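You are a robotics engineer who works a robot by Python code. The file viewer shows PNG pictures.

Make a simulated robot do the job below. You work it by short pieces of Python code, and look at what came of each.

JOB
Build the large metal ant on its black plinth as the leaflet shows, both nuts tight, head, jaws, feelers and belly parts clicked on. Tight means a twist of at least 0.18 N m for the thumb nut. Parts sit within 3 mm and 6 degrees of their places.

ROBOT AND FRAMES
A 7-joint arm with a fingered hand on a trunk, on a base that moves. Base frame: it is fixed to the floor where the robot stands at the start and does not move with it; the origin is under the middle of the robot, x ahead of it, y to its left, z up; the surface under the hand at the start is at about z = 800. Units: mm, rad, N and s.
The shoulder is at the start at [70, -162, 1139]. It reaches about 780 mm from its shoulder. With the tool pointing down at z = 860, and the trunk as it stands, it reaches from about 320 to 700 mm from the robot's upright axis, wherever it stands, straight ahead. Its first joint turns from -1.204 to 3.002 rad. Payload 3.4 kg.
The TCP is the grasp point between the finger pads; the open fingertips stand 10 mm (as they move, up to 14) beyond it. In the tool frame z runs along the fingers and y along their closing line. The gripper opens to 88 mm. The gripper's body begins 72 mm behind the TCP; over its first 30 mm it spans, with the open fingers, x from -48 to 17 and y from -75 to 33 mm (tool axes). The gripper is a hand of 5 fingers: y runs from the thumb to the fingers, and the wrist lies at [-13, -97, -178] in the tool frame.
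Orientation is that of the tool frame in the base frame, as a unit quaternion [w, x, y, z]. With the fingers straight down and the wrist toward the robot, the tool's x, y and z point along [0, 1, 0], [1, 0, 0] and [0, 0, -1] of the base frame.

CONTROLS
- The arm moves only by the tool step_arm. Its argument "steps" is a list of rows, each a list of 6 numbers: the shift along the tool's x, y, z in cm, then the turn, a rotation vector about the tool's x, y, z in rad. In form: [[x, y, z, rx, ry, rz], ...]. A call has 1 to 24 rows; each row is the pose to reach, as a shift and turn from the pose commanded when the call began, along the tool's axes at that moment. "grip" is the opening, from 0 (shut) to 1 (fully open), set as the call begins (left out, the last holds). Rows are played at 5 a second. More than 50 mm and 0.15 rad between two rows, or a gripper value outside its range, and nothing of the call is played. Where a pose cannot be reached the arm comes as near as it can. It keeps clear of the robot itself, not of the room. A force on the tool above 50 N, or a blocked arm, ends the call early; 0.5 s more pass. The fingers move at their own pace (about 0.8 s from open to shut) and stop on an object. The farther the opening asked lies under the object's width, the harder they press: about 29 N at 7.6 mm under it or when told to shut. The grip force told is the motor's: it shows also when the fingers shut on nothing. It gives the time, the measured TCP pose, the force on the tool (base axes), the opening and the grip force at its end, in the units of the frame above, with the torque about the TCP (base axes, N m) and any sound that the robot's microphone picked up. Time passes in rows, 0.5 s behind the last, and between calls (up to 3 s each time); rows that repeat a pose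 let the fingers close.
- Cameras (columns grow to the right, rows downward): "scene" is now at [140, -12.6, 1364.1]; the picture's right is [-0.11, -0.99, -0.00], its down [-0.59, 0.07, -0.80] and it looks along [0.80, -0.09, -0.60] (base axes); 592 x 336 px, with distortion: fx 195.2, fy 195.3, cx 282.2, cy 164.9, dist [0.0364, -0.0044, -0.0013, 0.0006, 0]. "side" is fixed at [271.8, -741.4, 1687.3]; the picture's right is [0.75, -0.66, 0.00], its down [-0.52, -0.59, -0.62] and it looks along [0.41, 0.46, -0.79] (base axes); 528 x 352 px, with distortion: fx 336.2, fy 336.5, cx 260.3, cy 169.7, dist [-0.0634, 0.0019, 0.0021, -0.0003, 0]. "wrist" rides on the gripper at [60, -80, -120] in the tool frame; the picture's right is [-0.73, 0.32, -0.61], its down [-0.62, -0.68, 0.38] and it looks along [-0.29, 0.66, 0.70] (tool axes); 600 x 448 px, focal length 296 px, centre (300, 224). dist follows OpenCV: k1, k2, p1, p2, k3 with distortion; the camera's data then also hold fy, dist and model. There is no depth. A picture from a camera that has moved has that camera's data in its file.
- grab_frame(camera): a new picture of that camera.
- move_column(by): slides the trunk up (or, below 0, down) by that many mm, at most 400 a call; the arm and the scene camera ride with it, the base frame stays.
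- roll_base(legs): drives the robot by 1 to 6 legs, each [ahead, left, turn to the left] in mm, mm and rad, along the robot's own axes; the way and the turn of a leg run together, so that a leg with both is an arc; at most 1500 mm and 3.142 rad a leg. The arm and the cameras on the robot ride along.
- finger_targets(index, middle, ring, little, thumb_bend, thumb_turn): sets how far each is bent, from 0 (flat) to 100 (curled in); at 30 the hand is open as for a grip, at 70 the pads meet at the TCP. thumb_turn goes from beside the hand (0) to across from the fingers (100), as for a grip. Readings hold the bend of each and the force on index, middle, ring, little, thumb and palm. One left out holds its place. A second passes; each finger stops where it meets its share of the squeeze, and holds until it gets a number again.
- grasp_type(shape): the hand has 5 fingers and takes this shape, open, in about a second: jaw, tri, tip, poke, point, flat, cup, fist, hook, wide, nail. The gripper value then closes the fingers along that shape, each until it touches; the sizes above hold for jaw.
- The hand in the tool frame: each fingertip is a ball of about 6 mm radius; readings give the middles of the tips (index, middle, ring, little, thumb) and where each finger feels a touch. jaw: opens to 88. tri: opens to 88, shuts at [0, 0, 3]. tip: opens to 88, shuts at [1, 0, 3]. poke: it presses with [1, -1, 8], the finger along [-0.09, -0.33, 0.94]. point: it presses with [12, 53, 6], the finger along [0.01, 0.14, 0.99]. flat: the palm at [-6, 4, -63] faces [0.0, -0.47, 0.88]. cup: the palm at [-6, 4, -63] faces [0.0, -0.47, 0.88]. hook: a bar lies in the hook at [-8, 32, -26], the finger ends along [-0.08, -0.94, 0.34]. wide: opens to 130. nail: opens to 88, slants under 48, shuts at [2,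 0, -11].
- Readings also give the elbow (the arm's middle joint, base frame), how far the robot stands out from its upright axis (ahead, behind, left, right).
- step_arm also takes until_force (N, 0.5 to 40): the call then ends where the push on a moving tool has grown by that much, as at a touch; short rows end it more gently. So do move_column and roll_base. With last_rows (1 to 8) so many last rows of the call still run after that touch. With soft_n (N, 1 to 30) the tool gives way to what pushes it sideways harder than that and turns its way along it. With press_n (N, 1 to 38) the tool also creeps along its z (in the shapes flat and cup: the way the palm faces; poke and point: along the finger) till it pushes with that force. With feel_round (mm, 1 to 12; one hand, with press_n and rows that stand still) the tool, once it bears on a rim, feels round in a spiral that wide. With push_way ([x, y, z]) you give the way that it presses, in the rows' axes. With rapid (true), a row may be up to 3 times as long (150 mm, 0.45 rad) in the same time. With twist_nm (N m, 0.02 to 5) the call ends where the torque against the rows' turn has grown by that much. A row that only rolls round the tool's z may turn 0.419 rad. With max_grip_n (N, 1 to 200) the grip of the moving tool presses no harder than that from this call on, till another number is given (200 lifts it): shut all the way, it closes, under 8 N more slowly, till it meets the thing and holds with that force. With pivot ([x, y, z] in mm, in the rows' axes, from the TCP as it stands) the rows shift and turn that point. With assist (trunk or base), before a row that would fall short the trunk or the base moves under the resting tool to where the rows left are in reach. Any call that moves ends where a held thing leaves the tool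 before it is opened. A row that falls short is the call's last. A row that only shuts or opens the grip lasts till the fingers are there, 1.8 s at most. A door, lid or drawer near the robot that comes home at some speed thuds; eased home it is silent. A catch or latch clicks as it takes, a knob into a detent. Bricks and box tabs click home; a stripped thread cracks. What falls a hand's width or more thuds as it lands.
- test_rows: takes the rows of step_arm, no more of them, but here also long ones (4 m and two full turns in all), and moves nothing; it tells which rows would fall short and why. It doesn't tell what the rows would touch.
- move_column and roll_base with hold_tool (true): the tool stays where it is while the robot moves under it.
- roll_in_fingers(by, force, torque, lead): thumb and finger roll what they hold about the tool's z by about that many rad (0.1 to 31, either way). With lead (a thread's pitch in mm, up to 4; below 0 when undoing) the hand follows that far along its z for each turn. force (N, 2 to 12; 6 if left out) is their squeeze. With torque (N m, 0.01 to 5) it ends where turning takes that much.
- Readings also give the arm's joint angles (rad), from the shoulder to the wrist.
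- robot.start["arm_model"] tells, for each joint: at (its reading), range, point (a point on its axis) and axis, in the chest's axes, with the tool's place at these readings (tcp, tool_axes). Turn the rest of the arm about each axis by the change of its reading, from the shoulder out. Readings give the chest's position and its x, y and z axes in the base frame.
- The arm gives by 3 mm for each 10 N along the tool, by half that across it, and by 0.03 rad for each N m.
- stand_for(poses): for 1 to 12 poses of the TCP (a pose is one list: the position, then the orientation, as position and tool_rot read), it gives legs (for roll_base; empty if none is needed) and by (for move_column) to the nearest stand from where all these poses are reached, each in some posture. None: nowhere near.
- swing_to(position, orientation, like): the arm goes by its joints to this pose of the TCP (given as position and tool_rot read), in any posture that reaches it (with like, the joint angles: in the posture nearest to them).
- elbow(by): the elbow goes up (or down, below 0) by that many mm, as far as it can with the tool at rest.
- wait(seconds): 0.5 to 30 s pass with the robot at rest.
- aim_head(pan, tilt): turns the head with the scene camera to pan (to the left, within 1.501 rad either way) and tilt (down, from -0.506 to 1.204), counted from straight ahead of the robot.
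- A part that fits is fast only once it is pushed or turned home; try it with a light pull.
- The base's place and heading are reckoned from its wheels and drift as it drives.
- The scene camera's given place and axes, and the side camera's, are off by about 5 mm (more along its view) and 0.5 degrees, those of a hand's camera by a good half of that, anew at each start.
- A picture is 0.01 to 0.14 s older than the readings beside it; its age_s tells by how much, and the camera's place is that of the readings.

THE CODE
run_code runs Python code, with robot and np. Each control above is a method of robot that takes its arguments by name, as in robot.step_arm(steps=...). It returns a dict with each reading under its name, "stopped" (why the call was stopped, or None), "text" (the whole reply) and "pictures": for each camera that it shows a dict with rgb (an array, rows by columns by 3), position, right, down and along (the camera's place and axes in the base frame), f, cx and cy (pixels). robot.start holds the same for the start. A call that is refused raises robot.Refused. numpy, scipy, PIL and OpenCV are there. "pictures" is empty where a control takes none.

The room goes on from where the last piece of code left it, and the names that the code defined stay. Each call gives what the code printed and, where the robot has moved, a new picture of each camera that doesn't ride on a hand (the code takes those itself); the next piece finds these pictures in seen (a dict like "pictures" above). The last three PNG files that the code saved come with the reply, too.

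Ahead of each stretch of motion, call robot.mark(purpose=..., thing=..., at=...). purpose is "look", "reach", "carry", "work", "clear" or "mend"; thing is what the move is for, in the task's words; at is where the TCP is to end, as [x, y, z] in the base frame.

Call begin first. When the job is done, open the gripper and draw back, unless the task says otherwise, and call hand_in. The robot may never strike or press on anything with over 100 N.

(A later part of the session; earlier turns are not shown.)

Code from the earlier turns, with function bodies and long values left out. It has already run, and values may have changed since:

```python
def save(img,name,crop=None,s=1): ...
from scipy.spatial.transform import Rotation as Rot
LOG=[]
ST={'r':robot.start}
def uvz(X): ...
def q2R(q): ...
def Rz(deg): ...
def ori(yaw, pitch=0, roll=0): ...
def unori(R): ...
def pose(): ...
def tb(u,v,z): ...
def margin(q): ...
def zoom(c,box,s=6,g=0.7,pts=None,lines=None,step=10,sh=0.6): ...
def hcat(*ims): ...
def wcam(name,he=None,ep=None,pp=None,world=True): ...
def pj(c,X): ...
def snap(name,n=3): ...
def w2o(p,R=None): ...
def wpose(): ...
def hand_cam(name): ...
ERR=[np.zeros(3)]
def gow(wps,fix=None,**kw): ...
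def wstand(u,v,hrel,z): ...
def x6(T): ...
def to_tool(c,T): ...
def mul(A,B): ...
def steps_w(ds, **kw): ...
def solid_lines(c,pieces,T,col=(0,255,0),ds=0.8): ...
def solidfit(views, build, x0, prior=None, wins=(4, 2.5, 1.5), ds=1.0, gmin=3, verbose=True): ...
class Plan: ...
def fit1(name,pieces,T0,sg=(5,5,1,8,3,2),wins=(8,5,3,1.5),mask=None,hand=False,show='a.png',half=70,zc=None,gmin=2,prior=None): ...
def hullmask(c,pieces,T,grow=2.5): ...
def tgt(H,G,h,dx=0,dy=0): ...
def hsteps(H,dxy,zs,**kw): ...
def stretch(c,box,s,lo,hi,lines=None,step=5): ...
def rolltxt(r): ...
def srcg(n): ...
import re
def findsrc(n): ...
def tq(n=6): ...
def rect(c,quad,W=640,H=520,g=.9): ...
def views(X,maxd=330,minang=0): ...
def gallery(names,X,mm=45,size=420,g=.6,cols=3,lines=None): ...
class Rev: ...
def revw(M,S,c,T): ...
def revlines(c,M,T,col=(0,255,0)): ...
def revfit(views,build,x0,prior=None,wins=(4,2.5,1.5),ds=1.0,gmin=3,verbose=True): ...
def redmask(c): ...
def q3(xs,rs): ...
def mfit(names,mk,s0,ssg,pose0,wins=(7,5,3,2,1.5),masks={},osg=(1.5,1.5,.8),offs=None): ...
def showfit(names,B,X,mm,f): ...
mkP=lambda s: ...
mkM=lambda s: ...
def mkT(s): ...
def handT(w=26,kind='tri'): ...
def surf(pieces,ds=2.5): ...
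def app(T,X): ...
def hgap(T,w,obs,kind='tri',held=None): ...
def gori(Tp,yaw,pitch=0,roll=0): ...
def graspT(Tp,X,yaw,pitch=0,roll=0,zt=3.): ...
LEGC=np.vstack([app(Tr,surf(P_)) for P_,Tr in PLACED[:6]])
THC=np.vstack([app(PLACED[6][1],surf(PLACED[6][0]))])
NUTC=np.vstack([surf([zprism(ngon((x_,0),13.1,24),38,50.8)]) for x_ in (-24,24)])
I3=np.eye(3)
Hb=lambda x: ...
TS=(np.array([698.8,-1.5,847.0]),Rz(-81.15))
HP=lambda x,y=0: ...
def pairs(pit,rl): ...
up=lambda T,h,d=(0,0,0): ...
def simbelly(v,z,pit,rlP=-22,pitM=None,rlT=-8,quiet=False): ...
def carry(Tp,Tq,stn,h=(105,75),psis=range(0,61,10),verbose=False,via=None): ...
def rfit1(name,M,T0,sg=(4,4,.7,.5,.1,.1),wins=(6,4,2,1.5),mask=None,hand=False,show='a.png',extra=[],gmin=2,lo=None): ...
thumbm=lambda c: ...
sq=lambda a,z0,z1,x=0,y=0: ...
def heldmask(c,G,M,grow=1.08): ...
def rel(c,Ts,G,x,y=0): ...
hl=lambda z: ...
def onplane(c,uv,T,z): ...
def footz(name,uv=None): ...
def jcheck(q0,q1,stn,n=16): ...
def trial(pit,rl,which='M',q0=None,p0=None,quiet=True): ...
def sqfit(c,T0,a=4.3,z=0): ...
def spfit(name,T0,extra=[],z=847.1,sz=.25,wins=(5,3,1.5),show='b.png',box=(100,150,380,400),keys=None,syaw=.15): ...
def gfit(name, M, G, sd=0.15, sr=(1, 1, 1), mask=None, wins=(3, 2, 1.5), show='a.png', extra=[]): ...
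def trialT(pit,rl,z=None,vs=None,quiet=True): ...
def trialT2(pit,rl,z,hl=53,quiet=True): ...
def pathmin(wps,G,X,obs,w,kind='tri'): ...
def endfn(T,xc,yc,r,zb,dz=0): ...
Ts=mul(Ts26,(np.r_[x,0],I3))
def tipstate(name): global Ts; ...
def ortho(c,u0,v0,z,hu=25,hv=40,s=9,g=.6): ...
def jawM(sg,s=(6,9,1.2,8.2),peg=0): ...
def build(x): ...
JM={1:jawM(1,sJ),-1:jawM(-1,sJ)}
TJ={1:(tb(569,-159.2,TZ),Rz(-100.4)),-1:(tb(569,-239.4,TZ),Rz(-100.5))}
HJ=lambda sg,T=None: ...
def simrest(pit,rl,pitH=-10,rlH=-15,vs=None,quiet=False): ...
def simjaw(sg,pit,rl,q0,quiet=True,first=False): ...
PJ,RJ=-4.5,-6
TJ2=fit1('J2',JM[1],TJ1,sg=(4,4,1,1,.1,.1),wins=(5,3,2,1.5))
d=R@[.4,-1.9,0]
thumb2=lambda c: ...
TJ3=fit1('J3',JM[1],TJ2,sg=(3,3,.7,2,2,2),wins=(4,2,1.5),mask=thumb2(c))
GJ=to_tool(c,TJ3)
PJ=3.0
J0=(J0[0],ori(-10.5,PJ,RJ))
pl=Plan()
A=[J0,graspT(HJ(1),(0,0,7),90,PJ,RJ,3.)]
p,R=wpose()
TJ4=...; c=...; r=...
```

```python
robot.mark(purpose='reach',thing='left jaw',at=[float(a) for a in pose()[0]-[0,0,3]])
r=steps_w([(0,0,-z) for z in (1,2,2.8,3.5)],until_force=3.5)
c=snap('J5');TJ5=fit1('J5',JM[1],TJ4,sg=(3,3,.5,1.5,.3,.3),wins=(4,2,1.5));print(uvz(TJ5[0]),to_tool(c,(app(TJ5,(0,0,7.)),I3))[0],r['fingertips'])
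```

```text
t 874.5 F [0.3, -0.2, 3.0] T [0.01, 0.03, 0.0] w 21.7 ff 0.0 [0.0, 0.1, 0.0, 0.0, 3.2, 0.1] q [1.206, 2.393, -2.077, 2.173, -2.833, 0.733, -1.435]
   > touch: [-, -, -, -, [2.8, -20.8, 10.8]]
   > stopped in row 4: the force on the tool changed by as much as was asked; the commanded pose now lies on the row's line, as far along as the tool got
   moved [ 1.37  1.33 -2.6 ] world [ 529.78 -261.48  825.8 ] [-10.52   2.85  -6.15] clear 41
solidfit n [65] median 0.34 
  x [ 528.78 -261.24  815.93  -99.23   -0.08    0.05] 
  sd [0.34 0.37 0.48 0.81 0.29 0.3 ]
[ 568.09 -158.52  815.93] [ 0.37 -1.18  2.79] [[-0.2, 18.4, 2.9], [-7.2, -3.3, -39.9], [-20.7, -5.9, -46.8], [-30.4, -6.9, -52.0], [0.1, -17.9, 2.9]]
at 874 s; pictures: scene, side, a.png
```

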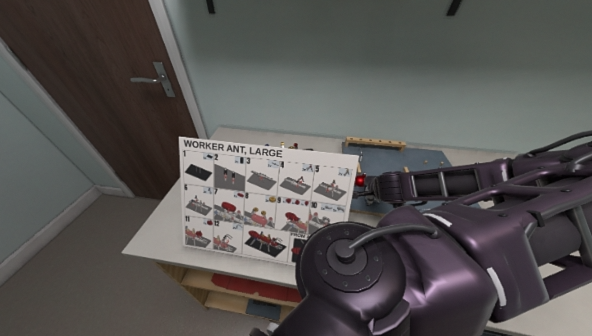

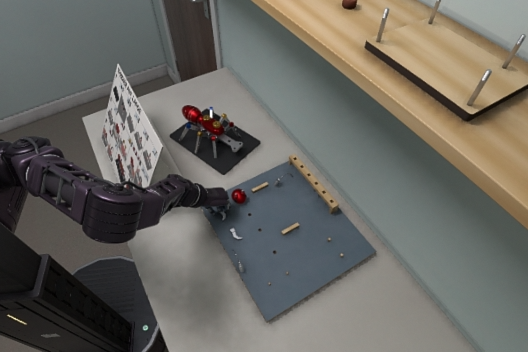

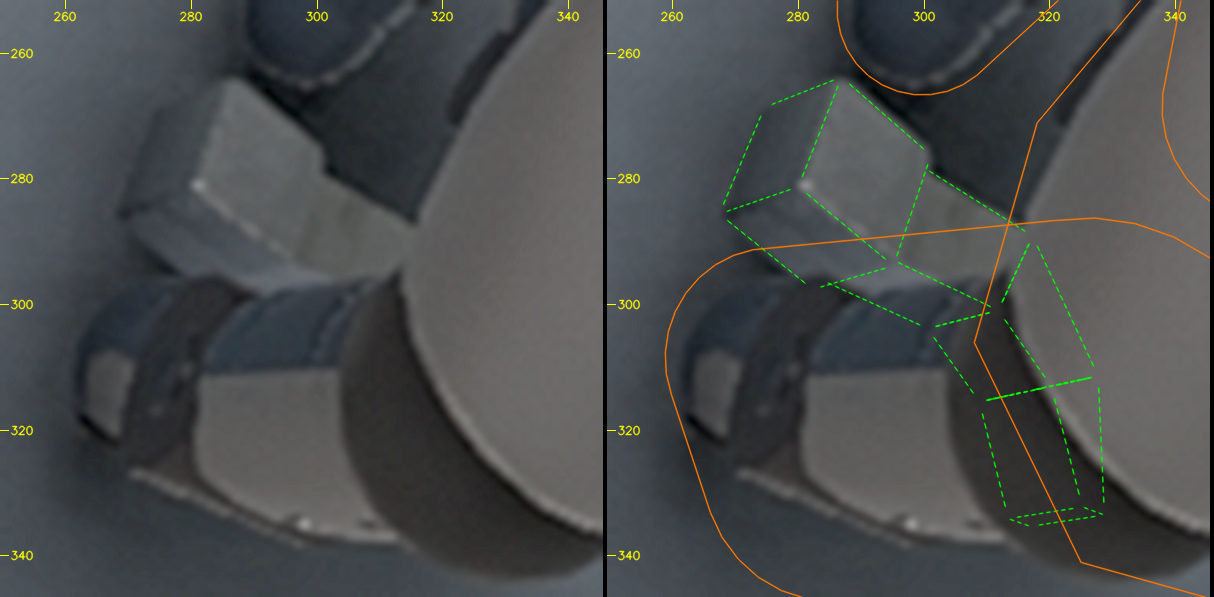

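```python
p,R=wpose();d=R@[0,-.7,0];d[2]=.7
r=steps_w([d]*6,grip=0.,max_grip_n=11);print(r['fingertips'])
c=snap('J6');thumb2=lambda c:[np.array([[258,300],[270,287],[292,284],[314,286],[318,275],[345,243],[400,220],[420,360],[258,345]]),np.array([[283,250],[284,268],[294,277],[310,268],[320,250]])]
TJ6=fit1('J6',JM[1],TJ5,sg=(2,2,.7,2,2,2),wins=(3,2,1.5),mask=thumb2(c));GJ=to_tool(c,TJ6);print(x6(GJ),app(GJ,(0,0,7.)))
```

```text
t 876.6 F [2.2, -0.3, 0.2] T [-0.02, -0.03, -0.02] w 5.4 ff 11.0 [11.4, 0.1, 0.0, 0.0, 10.1, 0.0] q [1.21, 2.396, -2.08, 2.178, -2.84, 0.737, -1.433]
   > mean force: [0.85, -0.33, -0.08]
   > touch: [[0.8, 6.3, 3.9], -, -, -, [-0.1, -4.3, 3.8]]
   moved [-1.28 -0.63  0.2 ] world [ 528.5  -262.11  826.  ] [-10.59   2.92  -6.05] clear 40
[[-0.5, 10.1, 3.8], [-6.5, -2.5, -48.8], [-20.8, -5.0, -54.2], [-31.3, -4.4, -57.7], [-0.7, -9.6, 2.1]]
solidfit n [42] median 0.26 
  x [ 528.88 -262.08  815.87  -99.79   -0.26   -0.16] 
  sd [0.49 0.5  0.64 0.98 1.26 1.75]
[  1.17  -0.15  10.07 179.18  -5.83 177.  ] [0.47 0.23 3.11]
at 877 s; pictures: scene, side, a.png
```

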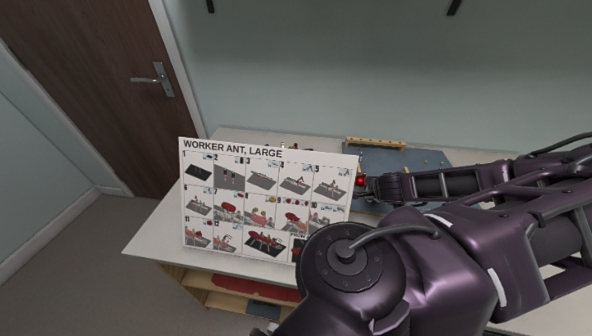

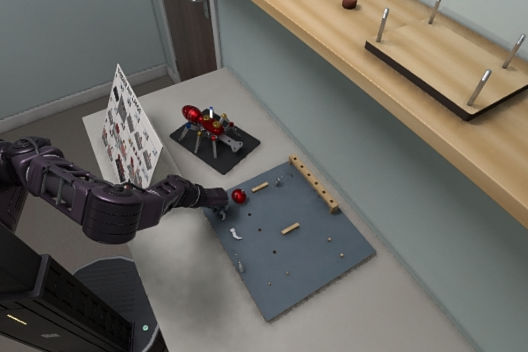

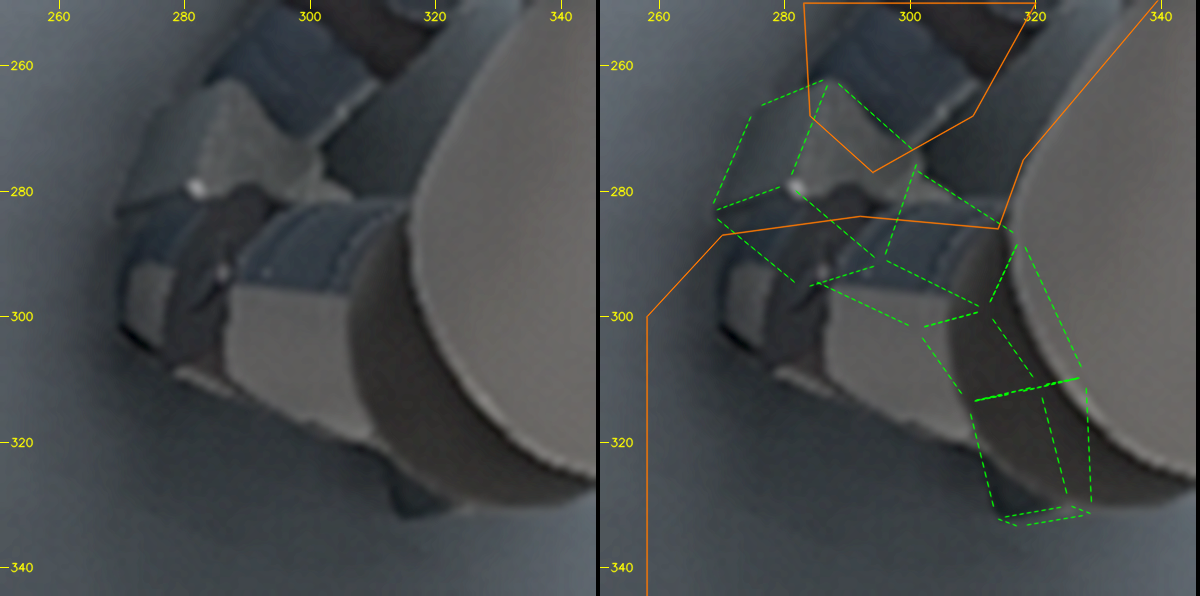

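```python
robot.mark(purpose='carry',thing='left jaw',at=[float(a) for a in w2o(tgt(HJ(1),GJ,0)[0])])
r=steps_w([(0,0,z) for z in (1.5,4,7,11,16,22,26)],until_force=8);print(r['fingertips'])
c=snap('J7');h=hand_cam('J7')
save(hcat(zoom(h,(235,250,335,340),6,g=.5),zoom(h,(235,250,335,340),6,g=.5,lines=solid_lines(h,JM[1]+[sq(2.8,-8,0)],GJ,ds=.5))),'a.png')
save(stretch(h,(235,255,305,310),14,15,90),'b.png')
```

```text
t 878.6 F [-0.3, -0.6, 0.0] T [-0.02, -0.04, -0.01] w 5.1 ff 10.8 [11.1, 0.0, 0.1, 0.0, 11.1, 0.0] q [1.115, 2.435, -1.976, 2.22, -2.761, 0.716, -1.454]
   > touch: [[1.3, 7.3, 4.2], -, -, -, [0.0, -4.8, 2.7]]
   moved [-0.96  2.38 27.3 ] world [ 527.54 -259.74  853.3 ] [-10.59   2.92  -6.05] clear 28
[[1.2, 10.1, 3.7], [-6.5, -2.5, -48.8], [-21.4, -3.5, -53.6], [-30.7, -3.7, -58.1], [-0.7, -9.6, 2.1]]
at 879 s; pictures: scene, side, a.png, b.png
```

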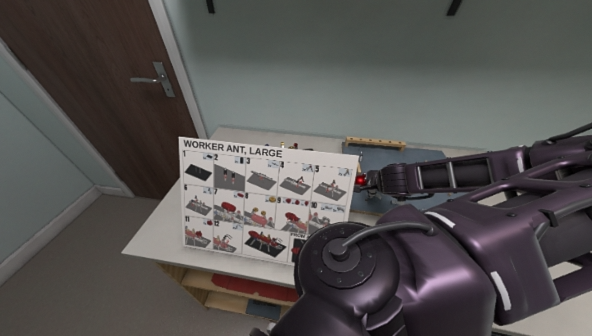

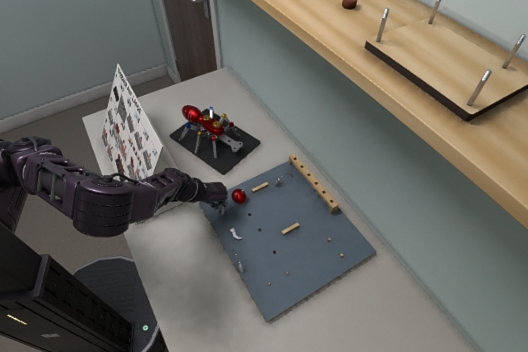

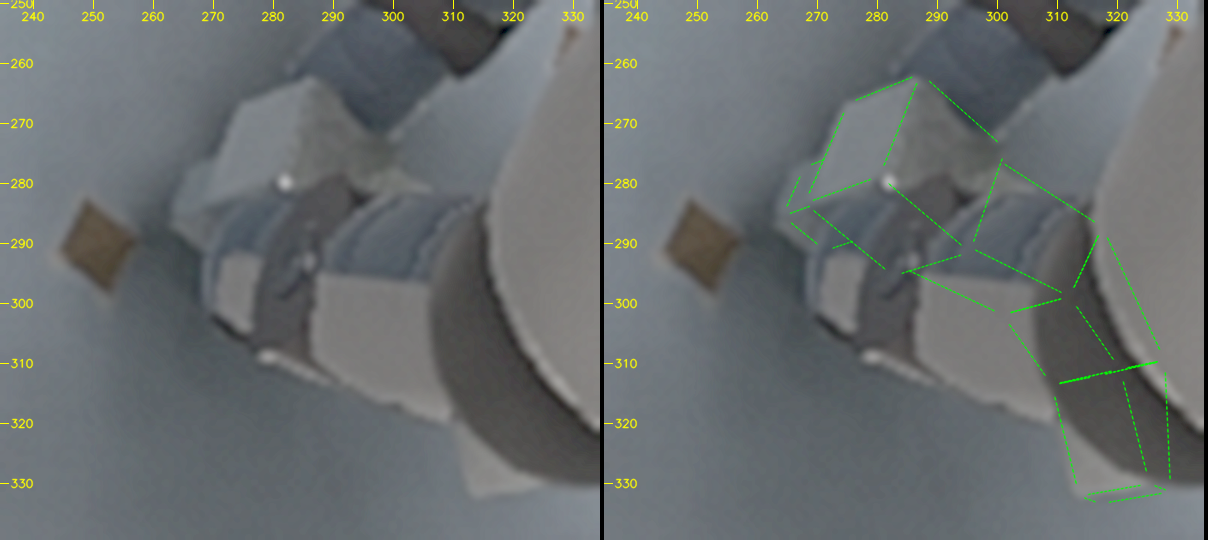

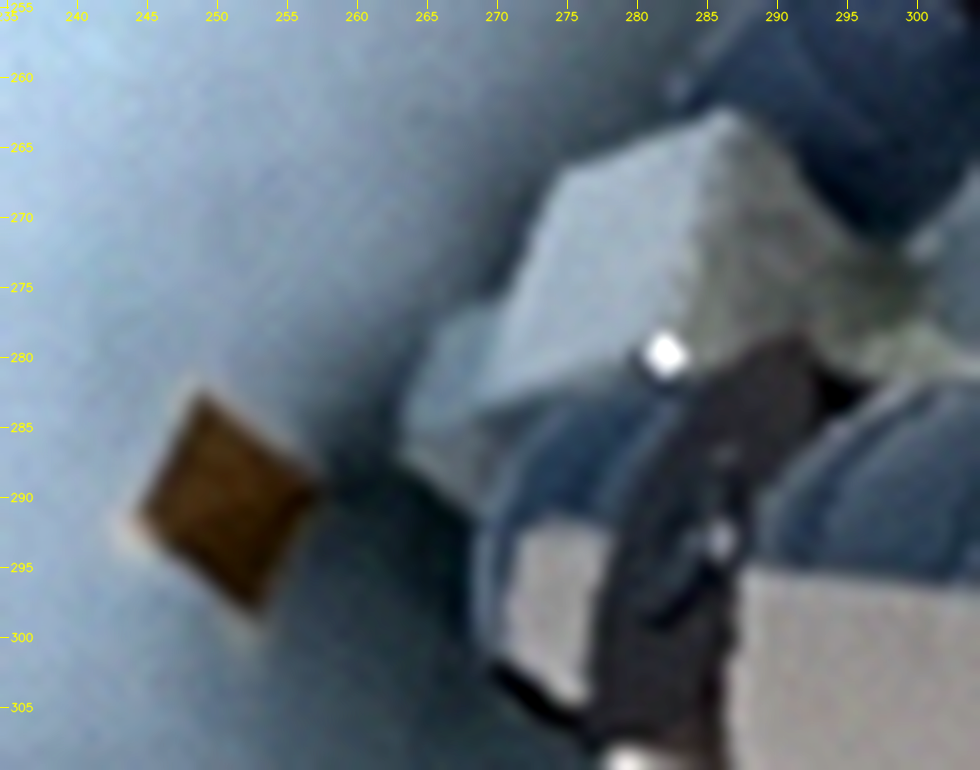

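```python
JMASK=[np.array([[266,300],[268,290],[273,285],[282,282],[291,277],[296,283],[316,280],[318,275],[345,243],[400,220],[420,331],[326,329.5],[316,326],[309,319],[266,312]]),np.array([[280,250],[283,261],[290,264],[297,272],[303,273],[320,250]])]
def jfit(name,sg,G,L=None,show='a.png',sr=(1.5,1.5,1.5),sd=.3,mask=None):
    h=hand_cam(name);cen=np.array([0,0,6.]);C=app(G,cen);d=C-h['position'];d/=np.linalg.norm(d)
    def mk(x): R=G[1]@Rot.from_euler('ZYX',x[3:6],degrees=True).as_matrix();return (C+x[:3]-R@cen,R)
    B=lambda x:[(JM[sg]+[sq(x[7],-x[6],0)],mk(x))];x0=np.r_[np.zeros(6),PEGJ]
    x=solidfit([(h,JMASK if mask is None else mask)],B,x0,lambda x:np.r_[x[:3]/1.5,x[:3]@d/sd,x[3:6]/np.array(sr),(x[6:]-x0[6:])/(np.array([.02,.02]) if L is None else L)],wins=(3,2,1.5),ds=.5,gmin=1.2,verbose=False)
    print('jfit',x.round(2),x6(mk(x)).round(2))
    if show: save(hcat(zoom(h,(235,250,335,340),6,g=.5),zoom(h,(235,250,335,340),6,g=.5,lines=solid_lines(h,*B(x)[0],ds=.5))),show)
    return mk(x)
PEGJ=[10,2.9];G7=jfit('J7',1,GJ,L=np.array([1,.2]));xh=sqfit(c,(np.r_[TJ6[0][:2],815.6],TJ6[1]),a=3.5)
```

```text
jfit [ 0.05 -0.28  0.26  1.19  1.15 -0.41  8.94  2.94] [  1.34  -0.48  10.31 178.04  -7.04 176.7 ]
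edgefit n 36 median 0.05 x [-1.42 -0.13 -0.73  3.53] sd [0.14 0.13 2.54 0.09]
at 879 s; pictures: a.png
```

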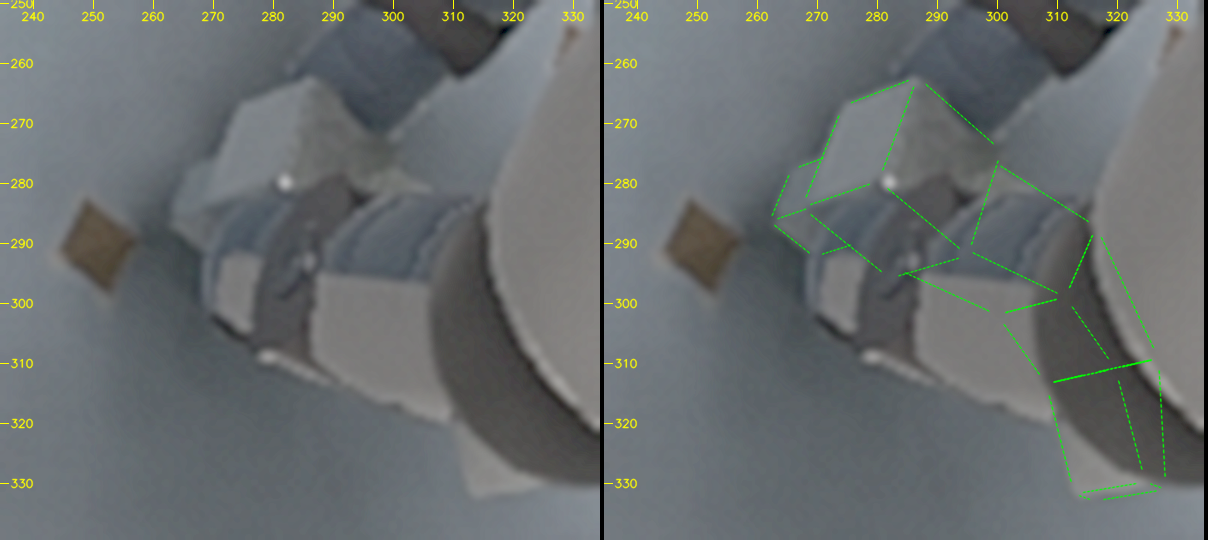

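```python
PEGJ=[9,2.9];GJ=G7;T1=tgt(HJ(1),GJ,0);p,R=wpose();ERR[0]=np.zeros(3);print(uvz(T1[0]),unori(T1[1]))
wps=[(p+tb(42,-8,36),R),(tb(690,-85,905),ori(-3,0,RJ)),up(T1,42,tb(-5,-25,0)),up(T1,23)+(14,)]
pl=Plan();pl.go([w[:2] for w in wps]);ok=pl.o[:,0].all() and pl.o[:,1].min()>20;pl.go([T1])
OBA={'ant':app(Ts,np.vstack([LEGC,THC,NUTC])),'head':tb(638,-140,0)+np.array([[a,b,858.] for a in (-25,-12,0,12,25) for b in (-25,-12,0,12,25)])}
XJ=surf(JM[1]+[sq(2.9,-9,0)]);m=pathmin(wps,GJ,XJ,OBA,6,'tip');print(m)
if ok and min(min(v) for v in m.values())>6:
    r=gow(wps,fix=0)
    c=snap('J8');GJ=jfit('J8',1,GJ)
    jm=lambda c,G,sg:hullmask(c,JM[sg]+[sq(2.9,-9,0)],mul((c['tp'],c['tR']),G),2.)
    Ts=spfit('J8',TS,extra=jm(c,GJ,1),box=(80,130,380,400),wins=(7,4,2,1.5));E=rel(c,Ts,GJ,113,14)
```

```text
[737.99  28.83 857.31] [ 7.19  3.54 -6.86]
go       ok clr  29 mg 0.11 |q6| 0.47 [ 0.51  1.88 -1.13  1.63 -2.18  0.6  -1.93] psi 54 clr 40 [738.  29. 880.] [ 7.  4. -7.]
go       ok clr  30 mg 0.61 |q6| 0.58 [ 0.52  1.83 -1.18  1.6  -2.26  0.58 -1.86] psi 53 clr 30 [738.  29. 857.] [ 7.  4. -7.]
{'ant': (np.float64(49.1), np.float64(55.9)), 'head': (np.float64(15.2), np.float64(10.6))}
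t 881.9 F [0.3, 0.3, -0.5] T [-0.01, 0.04, 0.02] w 5.1 ff 11.1 [10.9, 0.0, 0.0, 0.0, 11.0, 0.1] q [0.524, 1.874, -1.14, 1.627, -2.182, 0.6, -1.939]
   > touch: [[1.6, 7.1, 3.6], -, -, -, [0.5, -5.1, 2.6]]
   world [ 731.79 -112.63  877.8 ] [ 7.26  3.38 -7.  ] err [ 1.18 -3.97 -2.51] psi 54 clear 40
jfit [ 0.    0.01  0.02 -1.53  0.49  0.13  9.    2.9 ] [  1.39  -0.46  10.33 179.61  -7.44 176.64]
edgefit n 208 median 0.08 x [700.02  -2.94 845.33 -80.63   0.18   1.21] sd [0.4  0.1  0.82 0.24 0.49 0.35]
   part in hole frame [ 0.21  0.13 22.09 -1.7   0.21 -1.23] peg tip [ 0.16 -0.09 12.09]
at 882 s; pictures: scene, side, a.png, b.png
```

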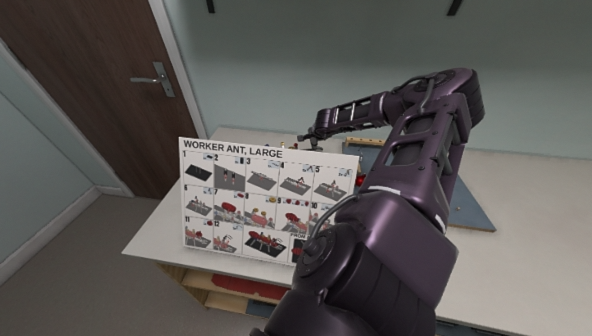

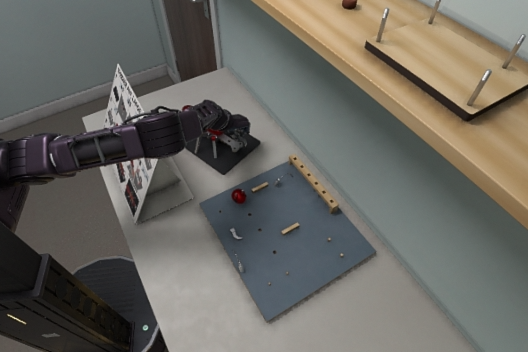

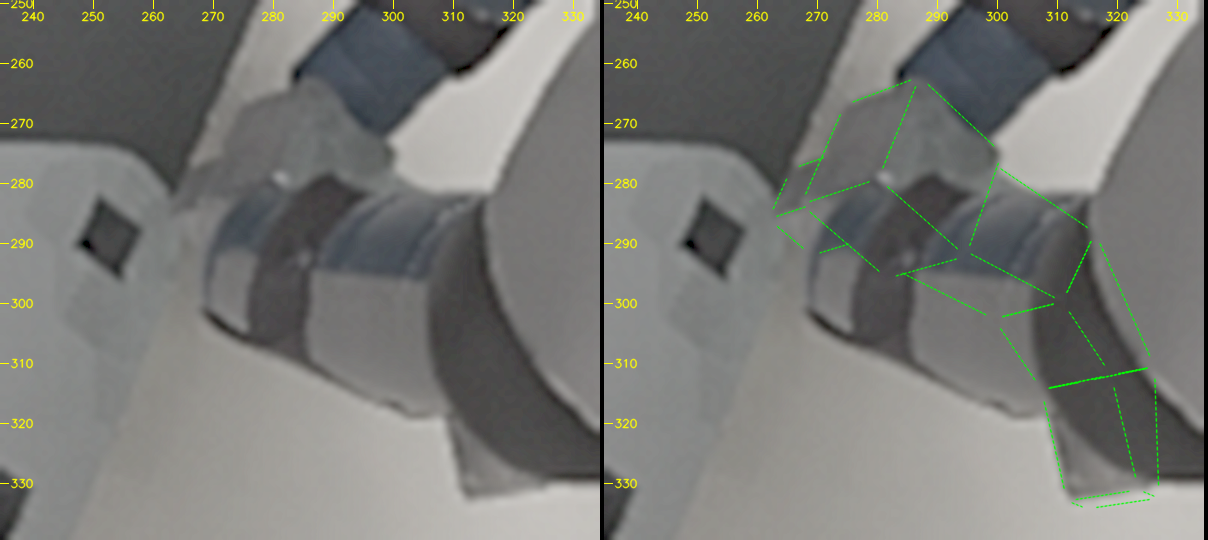

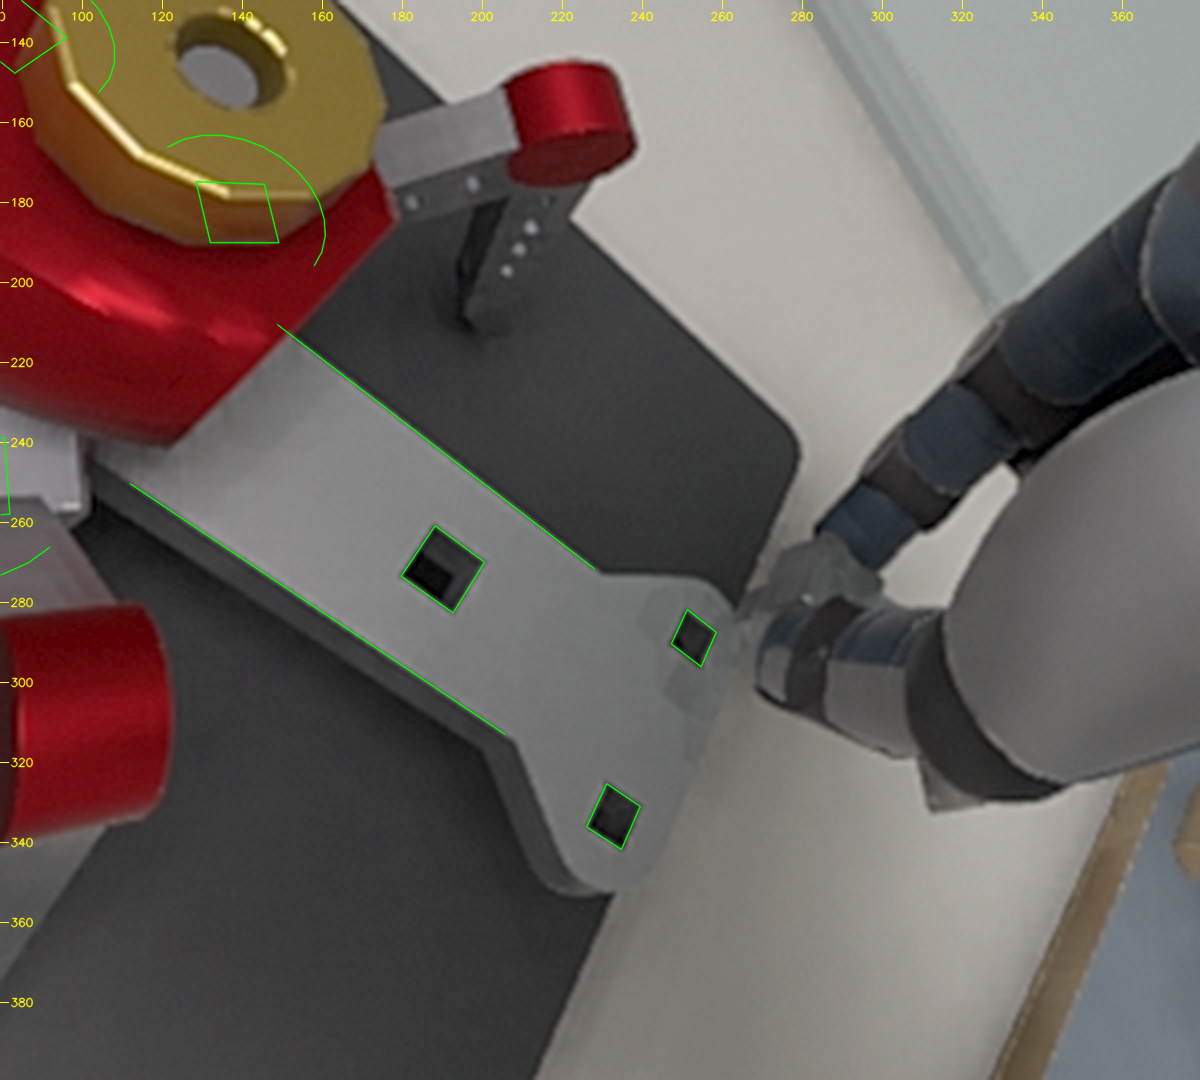

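```python
p,R=wpose();ERR[0]=np.zeros(3)
r=gow([(p+[0,0,-10.5],Rz(1.3)@R,4)],fix=0,until_force=5)
c=snap('J9');G9=jfit('J9',1,GJ,show=None)
Ts=spfit('J9',Ts,extra=jm(c,GJ,1),show=None);E=rel(c,Ts,GJ,113,14)
def jview(name,sg,Ts,G,zs=(0,)):
    c=wcam(name);h=hand_cam(name);Hh=to_tool(c,HJ(sg,Ts));hl=lambda z:(pj(h,app(Hh,[(-3,-3,z),(3,-3,z),(3,3,z),(-3,3,z),(-3,-3,z)])),(255,255,0));b=(248,258,298,308)
    save(hcat(stretch(h,b,12,10,130),stretch(h,b,12,10,130,lines=solid_lines(h,JM[sg][:1]+[sq(2.9,-9,0)],G,ds=.4)+[hl(z) for z in zs])),'a.png');return h,Hh
h,Hh=jview('J9',1,Ts,GJ,(0,E[0][2]-9))
```

```text
t 883.4 F [0.3, 0.1, 0.4] T [-0.01, 0.0, -0.01] w 5.1 ff 11.3 [10.9, 0.0, 0.0, 0.1, 10.9, 0.0] q [0.52, 1.861, -1.164, 1.618, -2.213, 0.569, -1.923]
   > touch: [[0.8, 7.0, 4.2], -, -, -, [0.6, -4.7, 3.3]]
   world [ 730.04 -110.77  868.1 ] [ 8.47  3.16 -6.86] err [-1.7  1.9  0.8] psi 53 clear 37
jfit [ 0.09 -0.05  0.07  0.19  0.03 -1.13  9.    2.9 ] [  1.48  -0.63  10.38 179.41  -7.48 175.54]
edgefit n 194 median 0.08 x [699.42  -1.52 846.15 -80.69  -0.02   0.91] sd [0.21 0.07 0.35 0.14 0.2  0.32]
   part in hole frame [-0.38 -1.15 11.29 -0.43  0.57 -1.16] peg tip [-0.48 -1.35  1.29]
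at 883 s; pictures: scene, side, a.png
```

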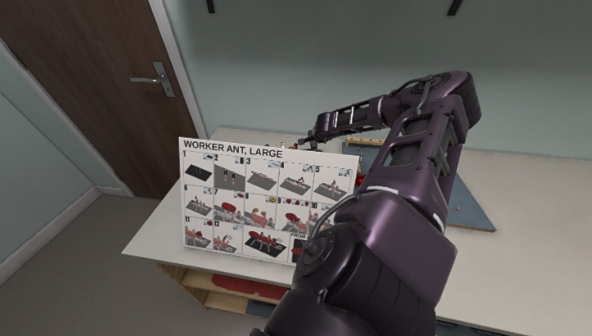

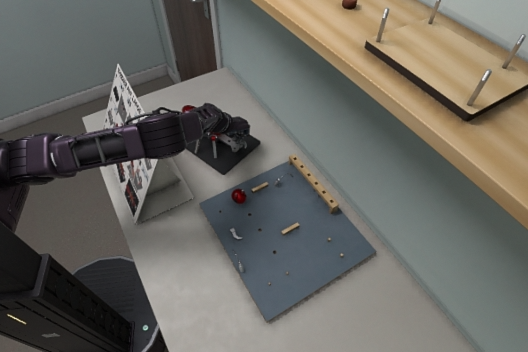

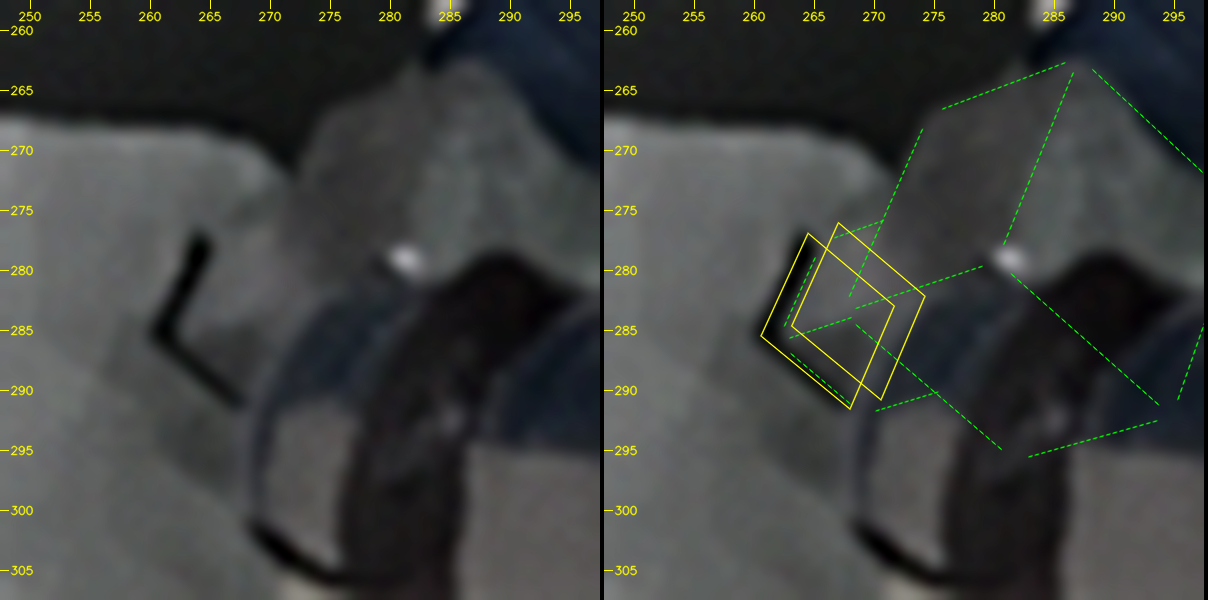

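```python
H=(HJ(1)[0],Rz(-81));dx,dy=.45,1.2
r=steps_w([H[1]@np.array(a) for a in [(dx,dy,0),(dx,dy,-1),(dx,dy,-2.2),(dx,dy,-3.4),(dx,dy,-4.6),(dx,dy,-6),(dx,dy,-7.5),(dx,dy,-9),(dx,dy,-10.3),(dx,dy,-11.3)]],until_force=4.5)
c=snap('J10');G9=jfit('J10',1,GJ,show='b.png')
Ts=spfit('J10',Ts,extra=jm(c,GJ,1),show=None);E=rel(c,Ts,G9,113,14);h,Hh=jview('J10',1,Ts,G9)
```

```text
t 885.7 F [0.8, 0.6, 0.6] T [-0.01, -0.06, 0.04] w 4.1 ff 10.9 [9.8, 0.0, 0.0, 0.0, 9.3, 0.0] q [0.518, 1.836, -1.18, 1.599, -2.243, 0.559, -1.897]
   > touch: [[0.7, 6.0, 3.1], -, -, -, [-0.6, -4.7, 2.5]]
   moved [  0.78   0.92 -10.2 ] world [ 730.82 -109.85  857.9 ] [ 8.47  3.16 -6.86] clear 32
jfit [-0.49  0.14 -0.18  2.58  1.79 -0.62  9.    2.9 ] [  1.08  -0.39  10.12 177.11  -9.37 176.35]
edgefit n 200 median 0.06 x [698.79  -0.85 846.77 -80.73  -0.02   0.89] sd [0.19 0.07 0.32 0.13 0.19 0.27]
   part in hole frame [-0.12  0.23  0.69  2.15  2.41 -1.73] peg tip [-0.53 -0.08 -9.3 ]
at 886 s; pictures: scene, side, b.png, a.png
```

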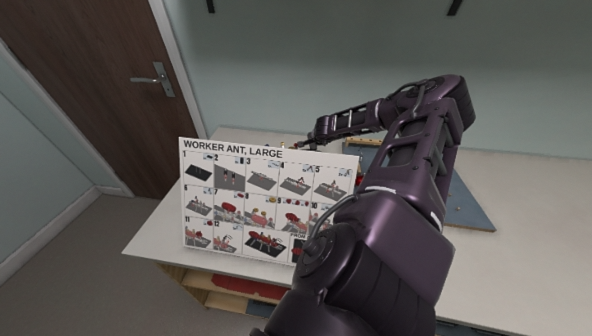

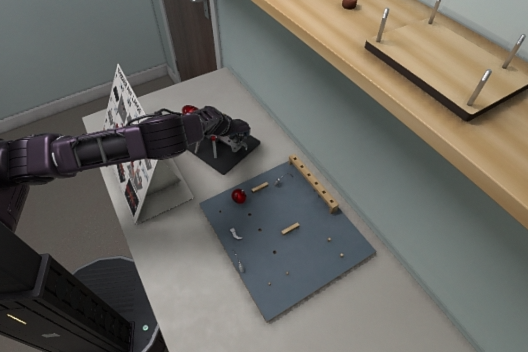

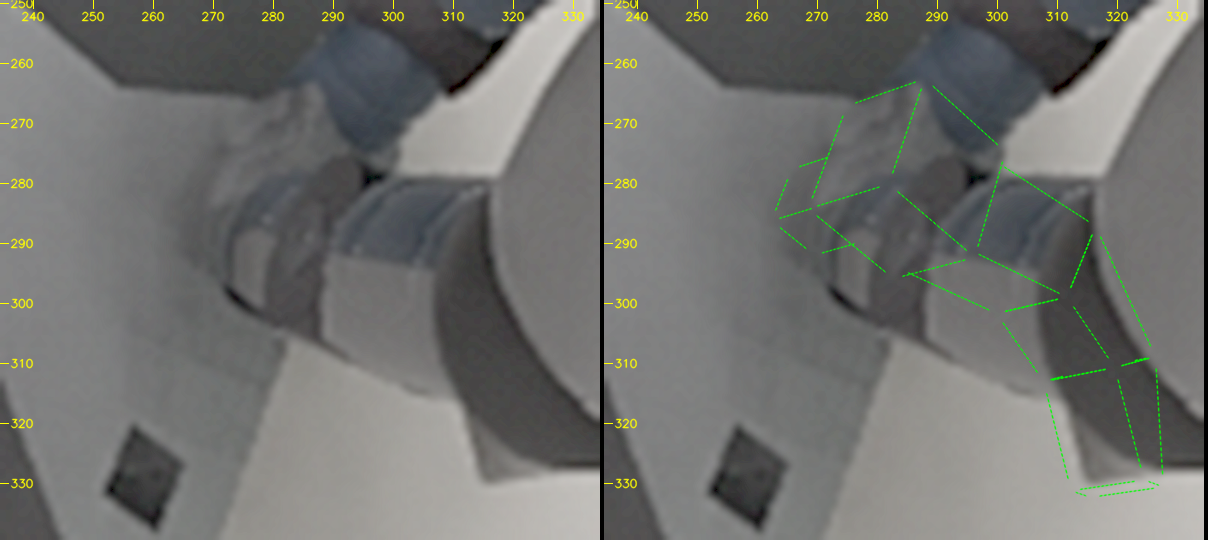

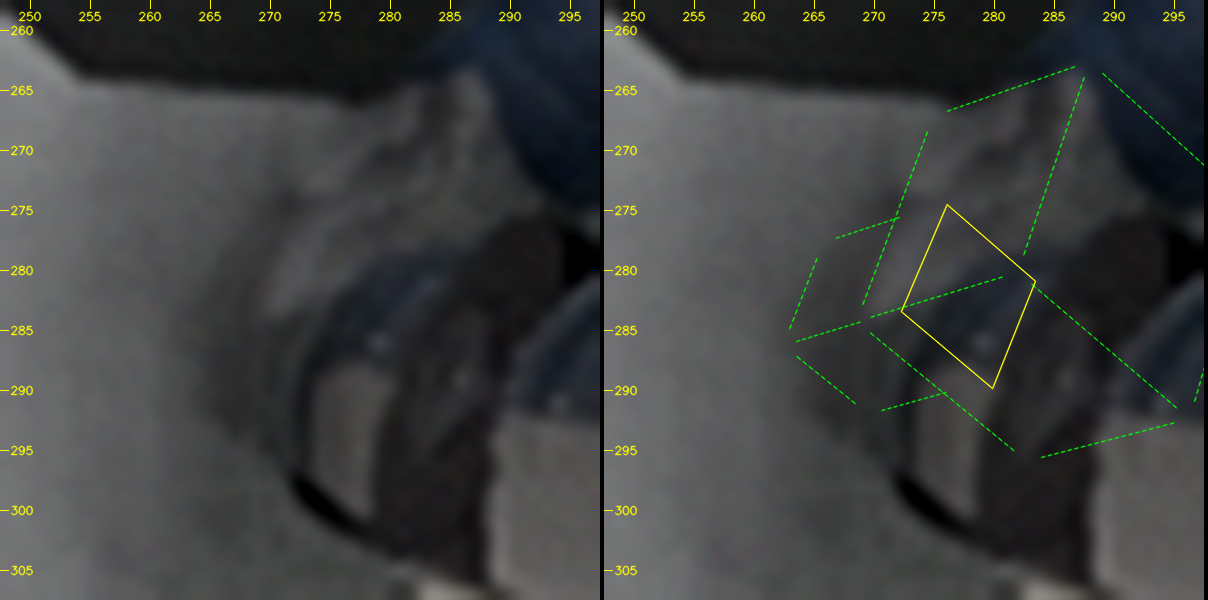

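```python
robot.mark(purpose='work',thing='left jaw',at=[float(a) for a in pose()[0]-[0,0,1]])
r=hsteps(H,(0,0),[1,2,3,4,5],until_force=10);print(r['fingertips'])
c=snap('J11');save(zoom(c,(235,250,335,340),8,g=.5),'a.png')
```

```text
t 887.4 F [-2.0, 1.1, 4.3] T [0.05, -0.08, -0.01] w 5.1 ff 10.8 [8.5, 0.0, 0.1, 0.0, 9.1, 0.0] q [0.517, 1.831, -1.178, 1.592, -2.243, 0.557, -1.899]
   > touch: [[0.9, 5.8, 2.7], -, -, -, [-0.4, -5.8, 2.6]]
   > heard: snap
   > stopped in row 5: the force on the tool changed by as much as was asked; the commanded pose now lies on the row's line, as far along as the tool got
   moved [ 0.74 -1.68 -1.1 ] world [ 731.56 -111.53  856.8 ] [ 8.55  3.31 -6.87] clear 32
[[1.4, 5.5, 3.0], [-6.5, -2.5, -48.8], [-22.1, -2.6, -54.4], [-30.7, -3.7, -58.1], [0.8, -6.5, 1.5]]
at 887 s; pictures: scene, side, a.png
```

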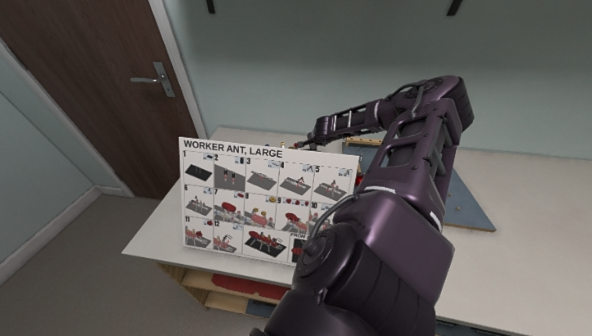

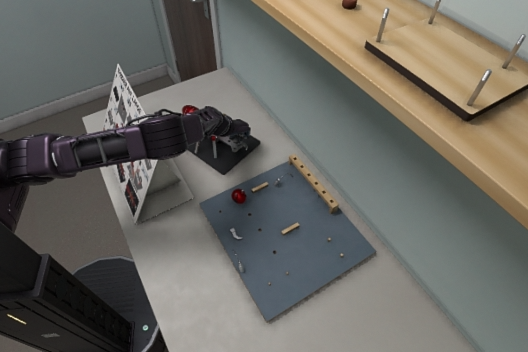

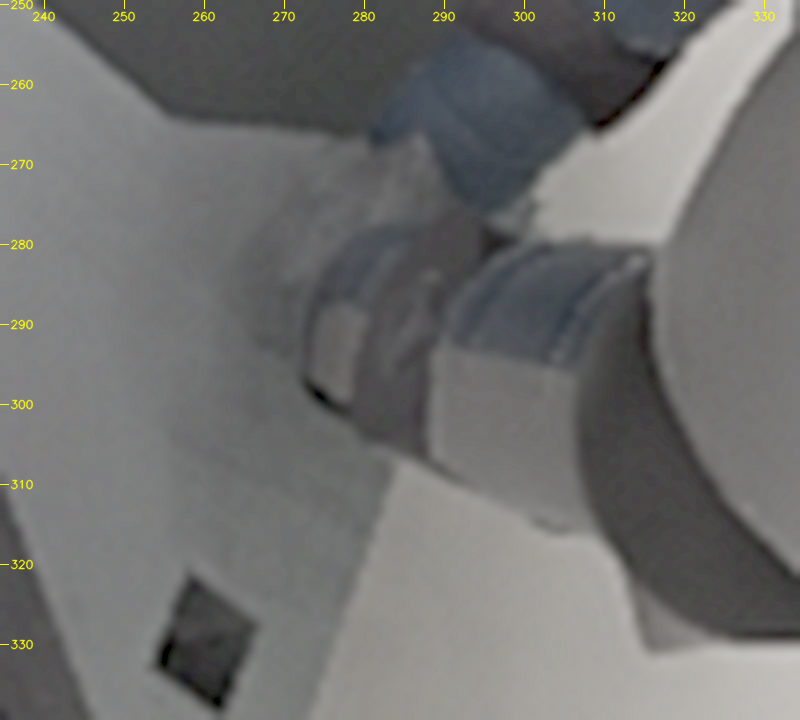

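```python
r=hsteps(H,(0,0),[-1.5,-2.6,-3.4,-3.8,-3.8,-3.8],until_force=10)
def simj2(pit,rl,v=None,z=None,quiet=True):
    pl=Plan();p,R=pl.pose();res=[]
    def st(wps,l): pl.go(wps,l,quiet=quiet);res.append((pl.o[:,0].all(),round(pl.o[:,1].min()),round(pl.o[:,2].min(),2),round(pl.o[:,3].min(),2),round(margin(pl.q),2)))
    A=[graspT(T,(0,0,7.),90,pit,rl,3.) for T in (TJ[-1],HJ(-1))]
    st([(p+[0,0,35],R),(tb(700,-60,905),ori(-2,0,rl))],'away')
    if v is not None: pl.stn[:2]=wstand(30,v,64,0)[:2]
    if z is not None: pl.stn[3]=z
    st([(tb(640,-205,895),ori(-8,0,rl)),up(A[0],28,tb(3,0,0)),A[0]],'pick')
    st([up(A[0],26),(tb(650,-215,890),A[0][1]),(tb(695,-85,905),ori(-3,0,rl)),up(A[1],38,tb(0,-25,0)),up(A[1],22),A[1]],'place')
    return np.array(res,float).tolist()[1:]
for v,z in ((None,None),(-90,None),(None,1190),(-90,1190)):
    for rl in (-6,-14,-22): print(v,z,rl,simj2(2.5,rl,v,z))
```

```text
t 888.8 F [-1.2, 0.1, -4.7] T [-0.01, 0.01, 0.0] w 4.7 ff 10.6 [8.3, 0.0, 0.1, 0.0, 9.2, 0.0] q [0.517, 1.836, -1.176, 1.599, -2.241, 0.559, -1.899]
   > mean force: [-0.8, 0.7, -5.11]
   > touch: [[1.2, 5.9, 2.5], -, -, -, [0.0, -6.1, 2.4]]
   moved [ 0.42 -0.59  0.  ] world [ 731.98 -112.12  856.8 ] [ 8.56  3.3  -7.03] clear 33
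None None -6 [[1.0, 54.0, 0.04, 0.31, 0.04], [1.0, 25.0, 0.03, 0.32, 0.47]]
None None -14 [[1.0, 42.0, 0.02, 0.48, 0.02], [1.0, 15.0, 0.03, 0.54, 0.44]]
None None -22 [[1.0, 30.0, 0.03, 0.63, 0.03], [1.0, 3.0, 0.03, 0.81, 0.38]]
-90 None -6 [[1.0, 93.0, 0.1, 0.5, 0.1], [1.0, 34.0, 0.11, 0.7, 0.53]]
-90 None -14 [[1.0, 76.0, 0.1, 0.67, 0.1], [1.0, 22.0, 0.11, 0.96, 0.39]]
-90 None -22 [[1.0, 56.0, 0.07, 0.83, 0.07], [1.0, 15.0, 0.08, 1.11, 0.24]]
None 1190 -6 [[1.0, 73.0, 0.02, 0.36, 0.02], [1.0, 27.0, 0.03, 0.45, 0.32]]
None 1190 -14 [[0.0, 57.0, 0.02, 0.51, 0.02], [1.0, 17.0, 0.02, 0.71, 0.28]]
None 1190 -22 [[0.0, 41.0, 0.02, 0.65, 0.02], [0.0, 11.0, 0.02, 0.91, 0.23]]
-90 1190 -6 [[1.0, 86.0, 0.02, 0.5, 0.02], [1.0, 36.0, 0.03, 0.73, 0.38]]
-90 1190 -14 [[0.0, 80.0, 0.02, 0.67, 0.02], [1.0, 27.0, 0.02, 0.87, 0.1]]
-90 1190 -22 [[0.0, 58.0, 0.02, 0.83, 0.02], [0.0, 21.0, 0.02, 1.02, 0.32]]
at 889 s; pictures: scene, side
```

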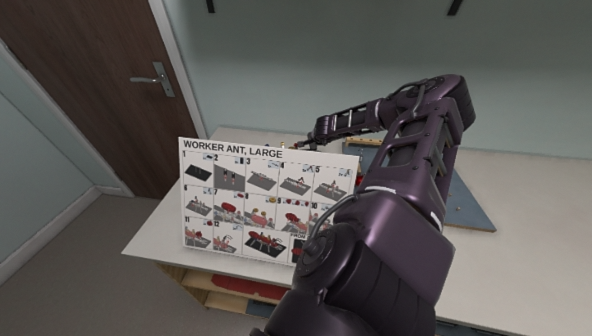

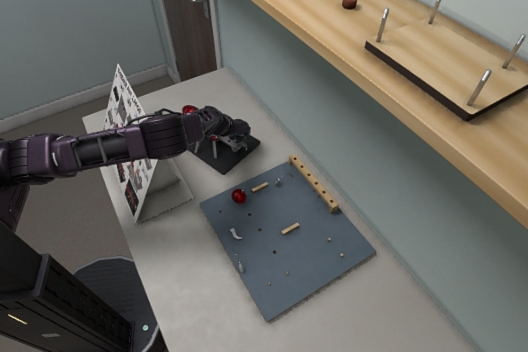

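```python
for k,X in dict(f1=tb(785,-162,835),f2=tb(540,-335,830)).items(): print(k,views(X,330)[:40])
```

```text
f1 [(123, 'N34', -1, 65, [131.0, 225.0]), (129, 'N12', -121, 75, [415.0, 383.0]), (130, 'N13', -119, 76, [418.0, 388.0]), (138, 'N11', -138, 69, [413.0, 376.0]), (139, 'N9', -134, 67, [424.0, 364.0]), (139, 'N9b', -134, 67, [424.0, 364.0]), (140, 'N10', -133, 66, [422.0, 356.0]), (140, 'N8', -134, 67, [423.0, 363.0]), (141, 'N31', -126, 64, [419.0, 362.0]), (142, 'N33', -1, 69, [121.0, 245.0]), (149, 'R17', 33, 43, [197.0, 316.0]), (151, 'R18', 31, 42, [200.0, 322.0]), (156, 'G3b', 39, 45, [67.0, 52.0]), (157, 'G3', 40, 44, [68.0, 50.0]), (158, 'N7', -117, 75, [364.0, 366.0]), (158, 'N7b', -117, 75, [364.0, 366.0]), (163, 'N30', -106, 71, [352.0, 364.0]), (171, 'G3c', 39, 48, [69.0, 80.0]), (190, 'T8', 39, 54, [61.0, 117.0]), (192, 'R16', 29, 49, [151.0, 327.0]), (193, 'N1', -43, 65, [92.0, 212.0]), (232, 'B4', 8, 39, [238.0, 116.0]), (235, 'A3', -13, 27, [363.0, 62.0]), (235, 'B3', 8, 38, [242.0, 114.0]), (237, 'A2', -13, 27, [362.0, 62.0]), (251, 'T5', 3, 39, [377.0, 344.0]), (253, 'A4', -13, 35, [321.0, 80.0]), (254, 'A1', -14, 33, [330.0, 82.0]), (263, 'B2', 6, 46, [214.0, 151.0]), (286, 'G5i', 21, 46, [155.0, 104.0]), (305, 'T4', -24, 48, [250.0, 192.0]), (305, 'Y1', 45, 47, [239.0, 212.0]), (306, 'T2', -25, 48, [255.0, 196.0]), (306, 'T3', -26, 47, [258.0, 198.0]), (316, 'J2', -14, 21, [389.0, 94.0]), (320, 'J3', -15, 21, [389.0, 98.0]), (328, 'J1', -14, 25, [369.0, 107.0]), (328, 'J5', -14, 18, [366.0, 109.0]), (329, 'J4', -14, 18, [363.0, 109.0]), (329, 'J6', -14, 18, [365.0, 108.0])]
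f2 [(149, 'Y36', -1, 50, [177.0, 149.0]), (152, 'Y37', -1, 49, [178.0, 148.0]), (179, 'Y35', -9, 55, [153.0, 188.0]), (181, 'A25', -115, 60, [53.0, 414.0]), (242, 'B12', 143, 57, [265.0, 255.0]), (254, 'Y29', 89, 26, [315.0, 107.0]), (255, 'Y30', 89, 26, [317.0, 107.0]), (256, 'Y27', 90, 30, [324.0, 124.0]), (261, 'Y31', 89, 29, [306.0, 120.0]), (266, 'Y28', 89, 29, [304.0, 120.0]), (268, 'Y24', 90, 26, [338.0, 110.0]), (272, 'Y25', 90, 28, [331.0, 117.0]), (275, 'Y26', 90, 29, [326.0, 123.0]), (277, 'Y23', 90, 30, [324.0, 124.0]), (311, 'Y22', 91, 35, [304.0, 150.0])]
at 889 s; pictures: none, as the robot has not moved
```

```python
save(gallery(['N34','N12','N7','R17','G3b','N1'],tb(790,-162,835),48,size=430),'a.png')
save(gallery(['Y36','Y35','A25','B12','Y27','Y22'],tb(540,-330,832),48,size=430),'b.png')
save(gallery(['A1','A2','A3','B4','T5','Y1'],tb(785,-162,835),45,size=430),'c.png')
```

```text
at 889 s; pictures: a.png, b.png, c.png
```

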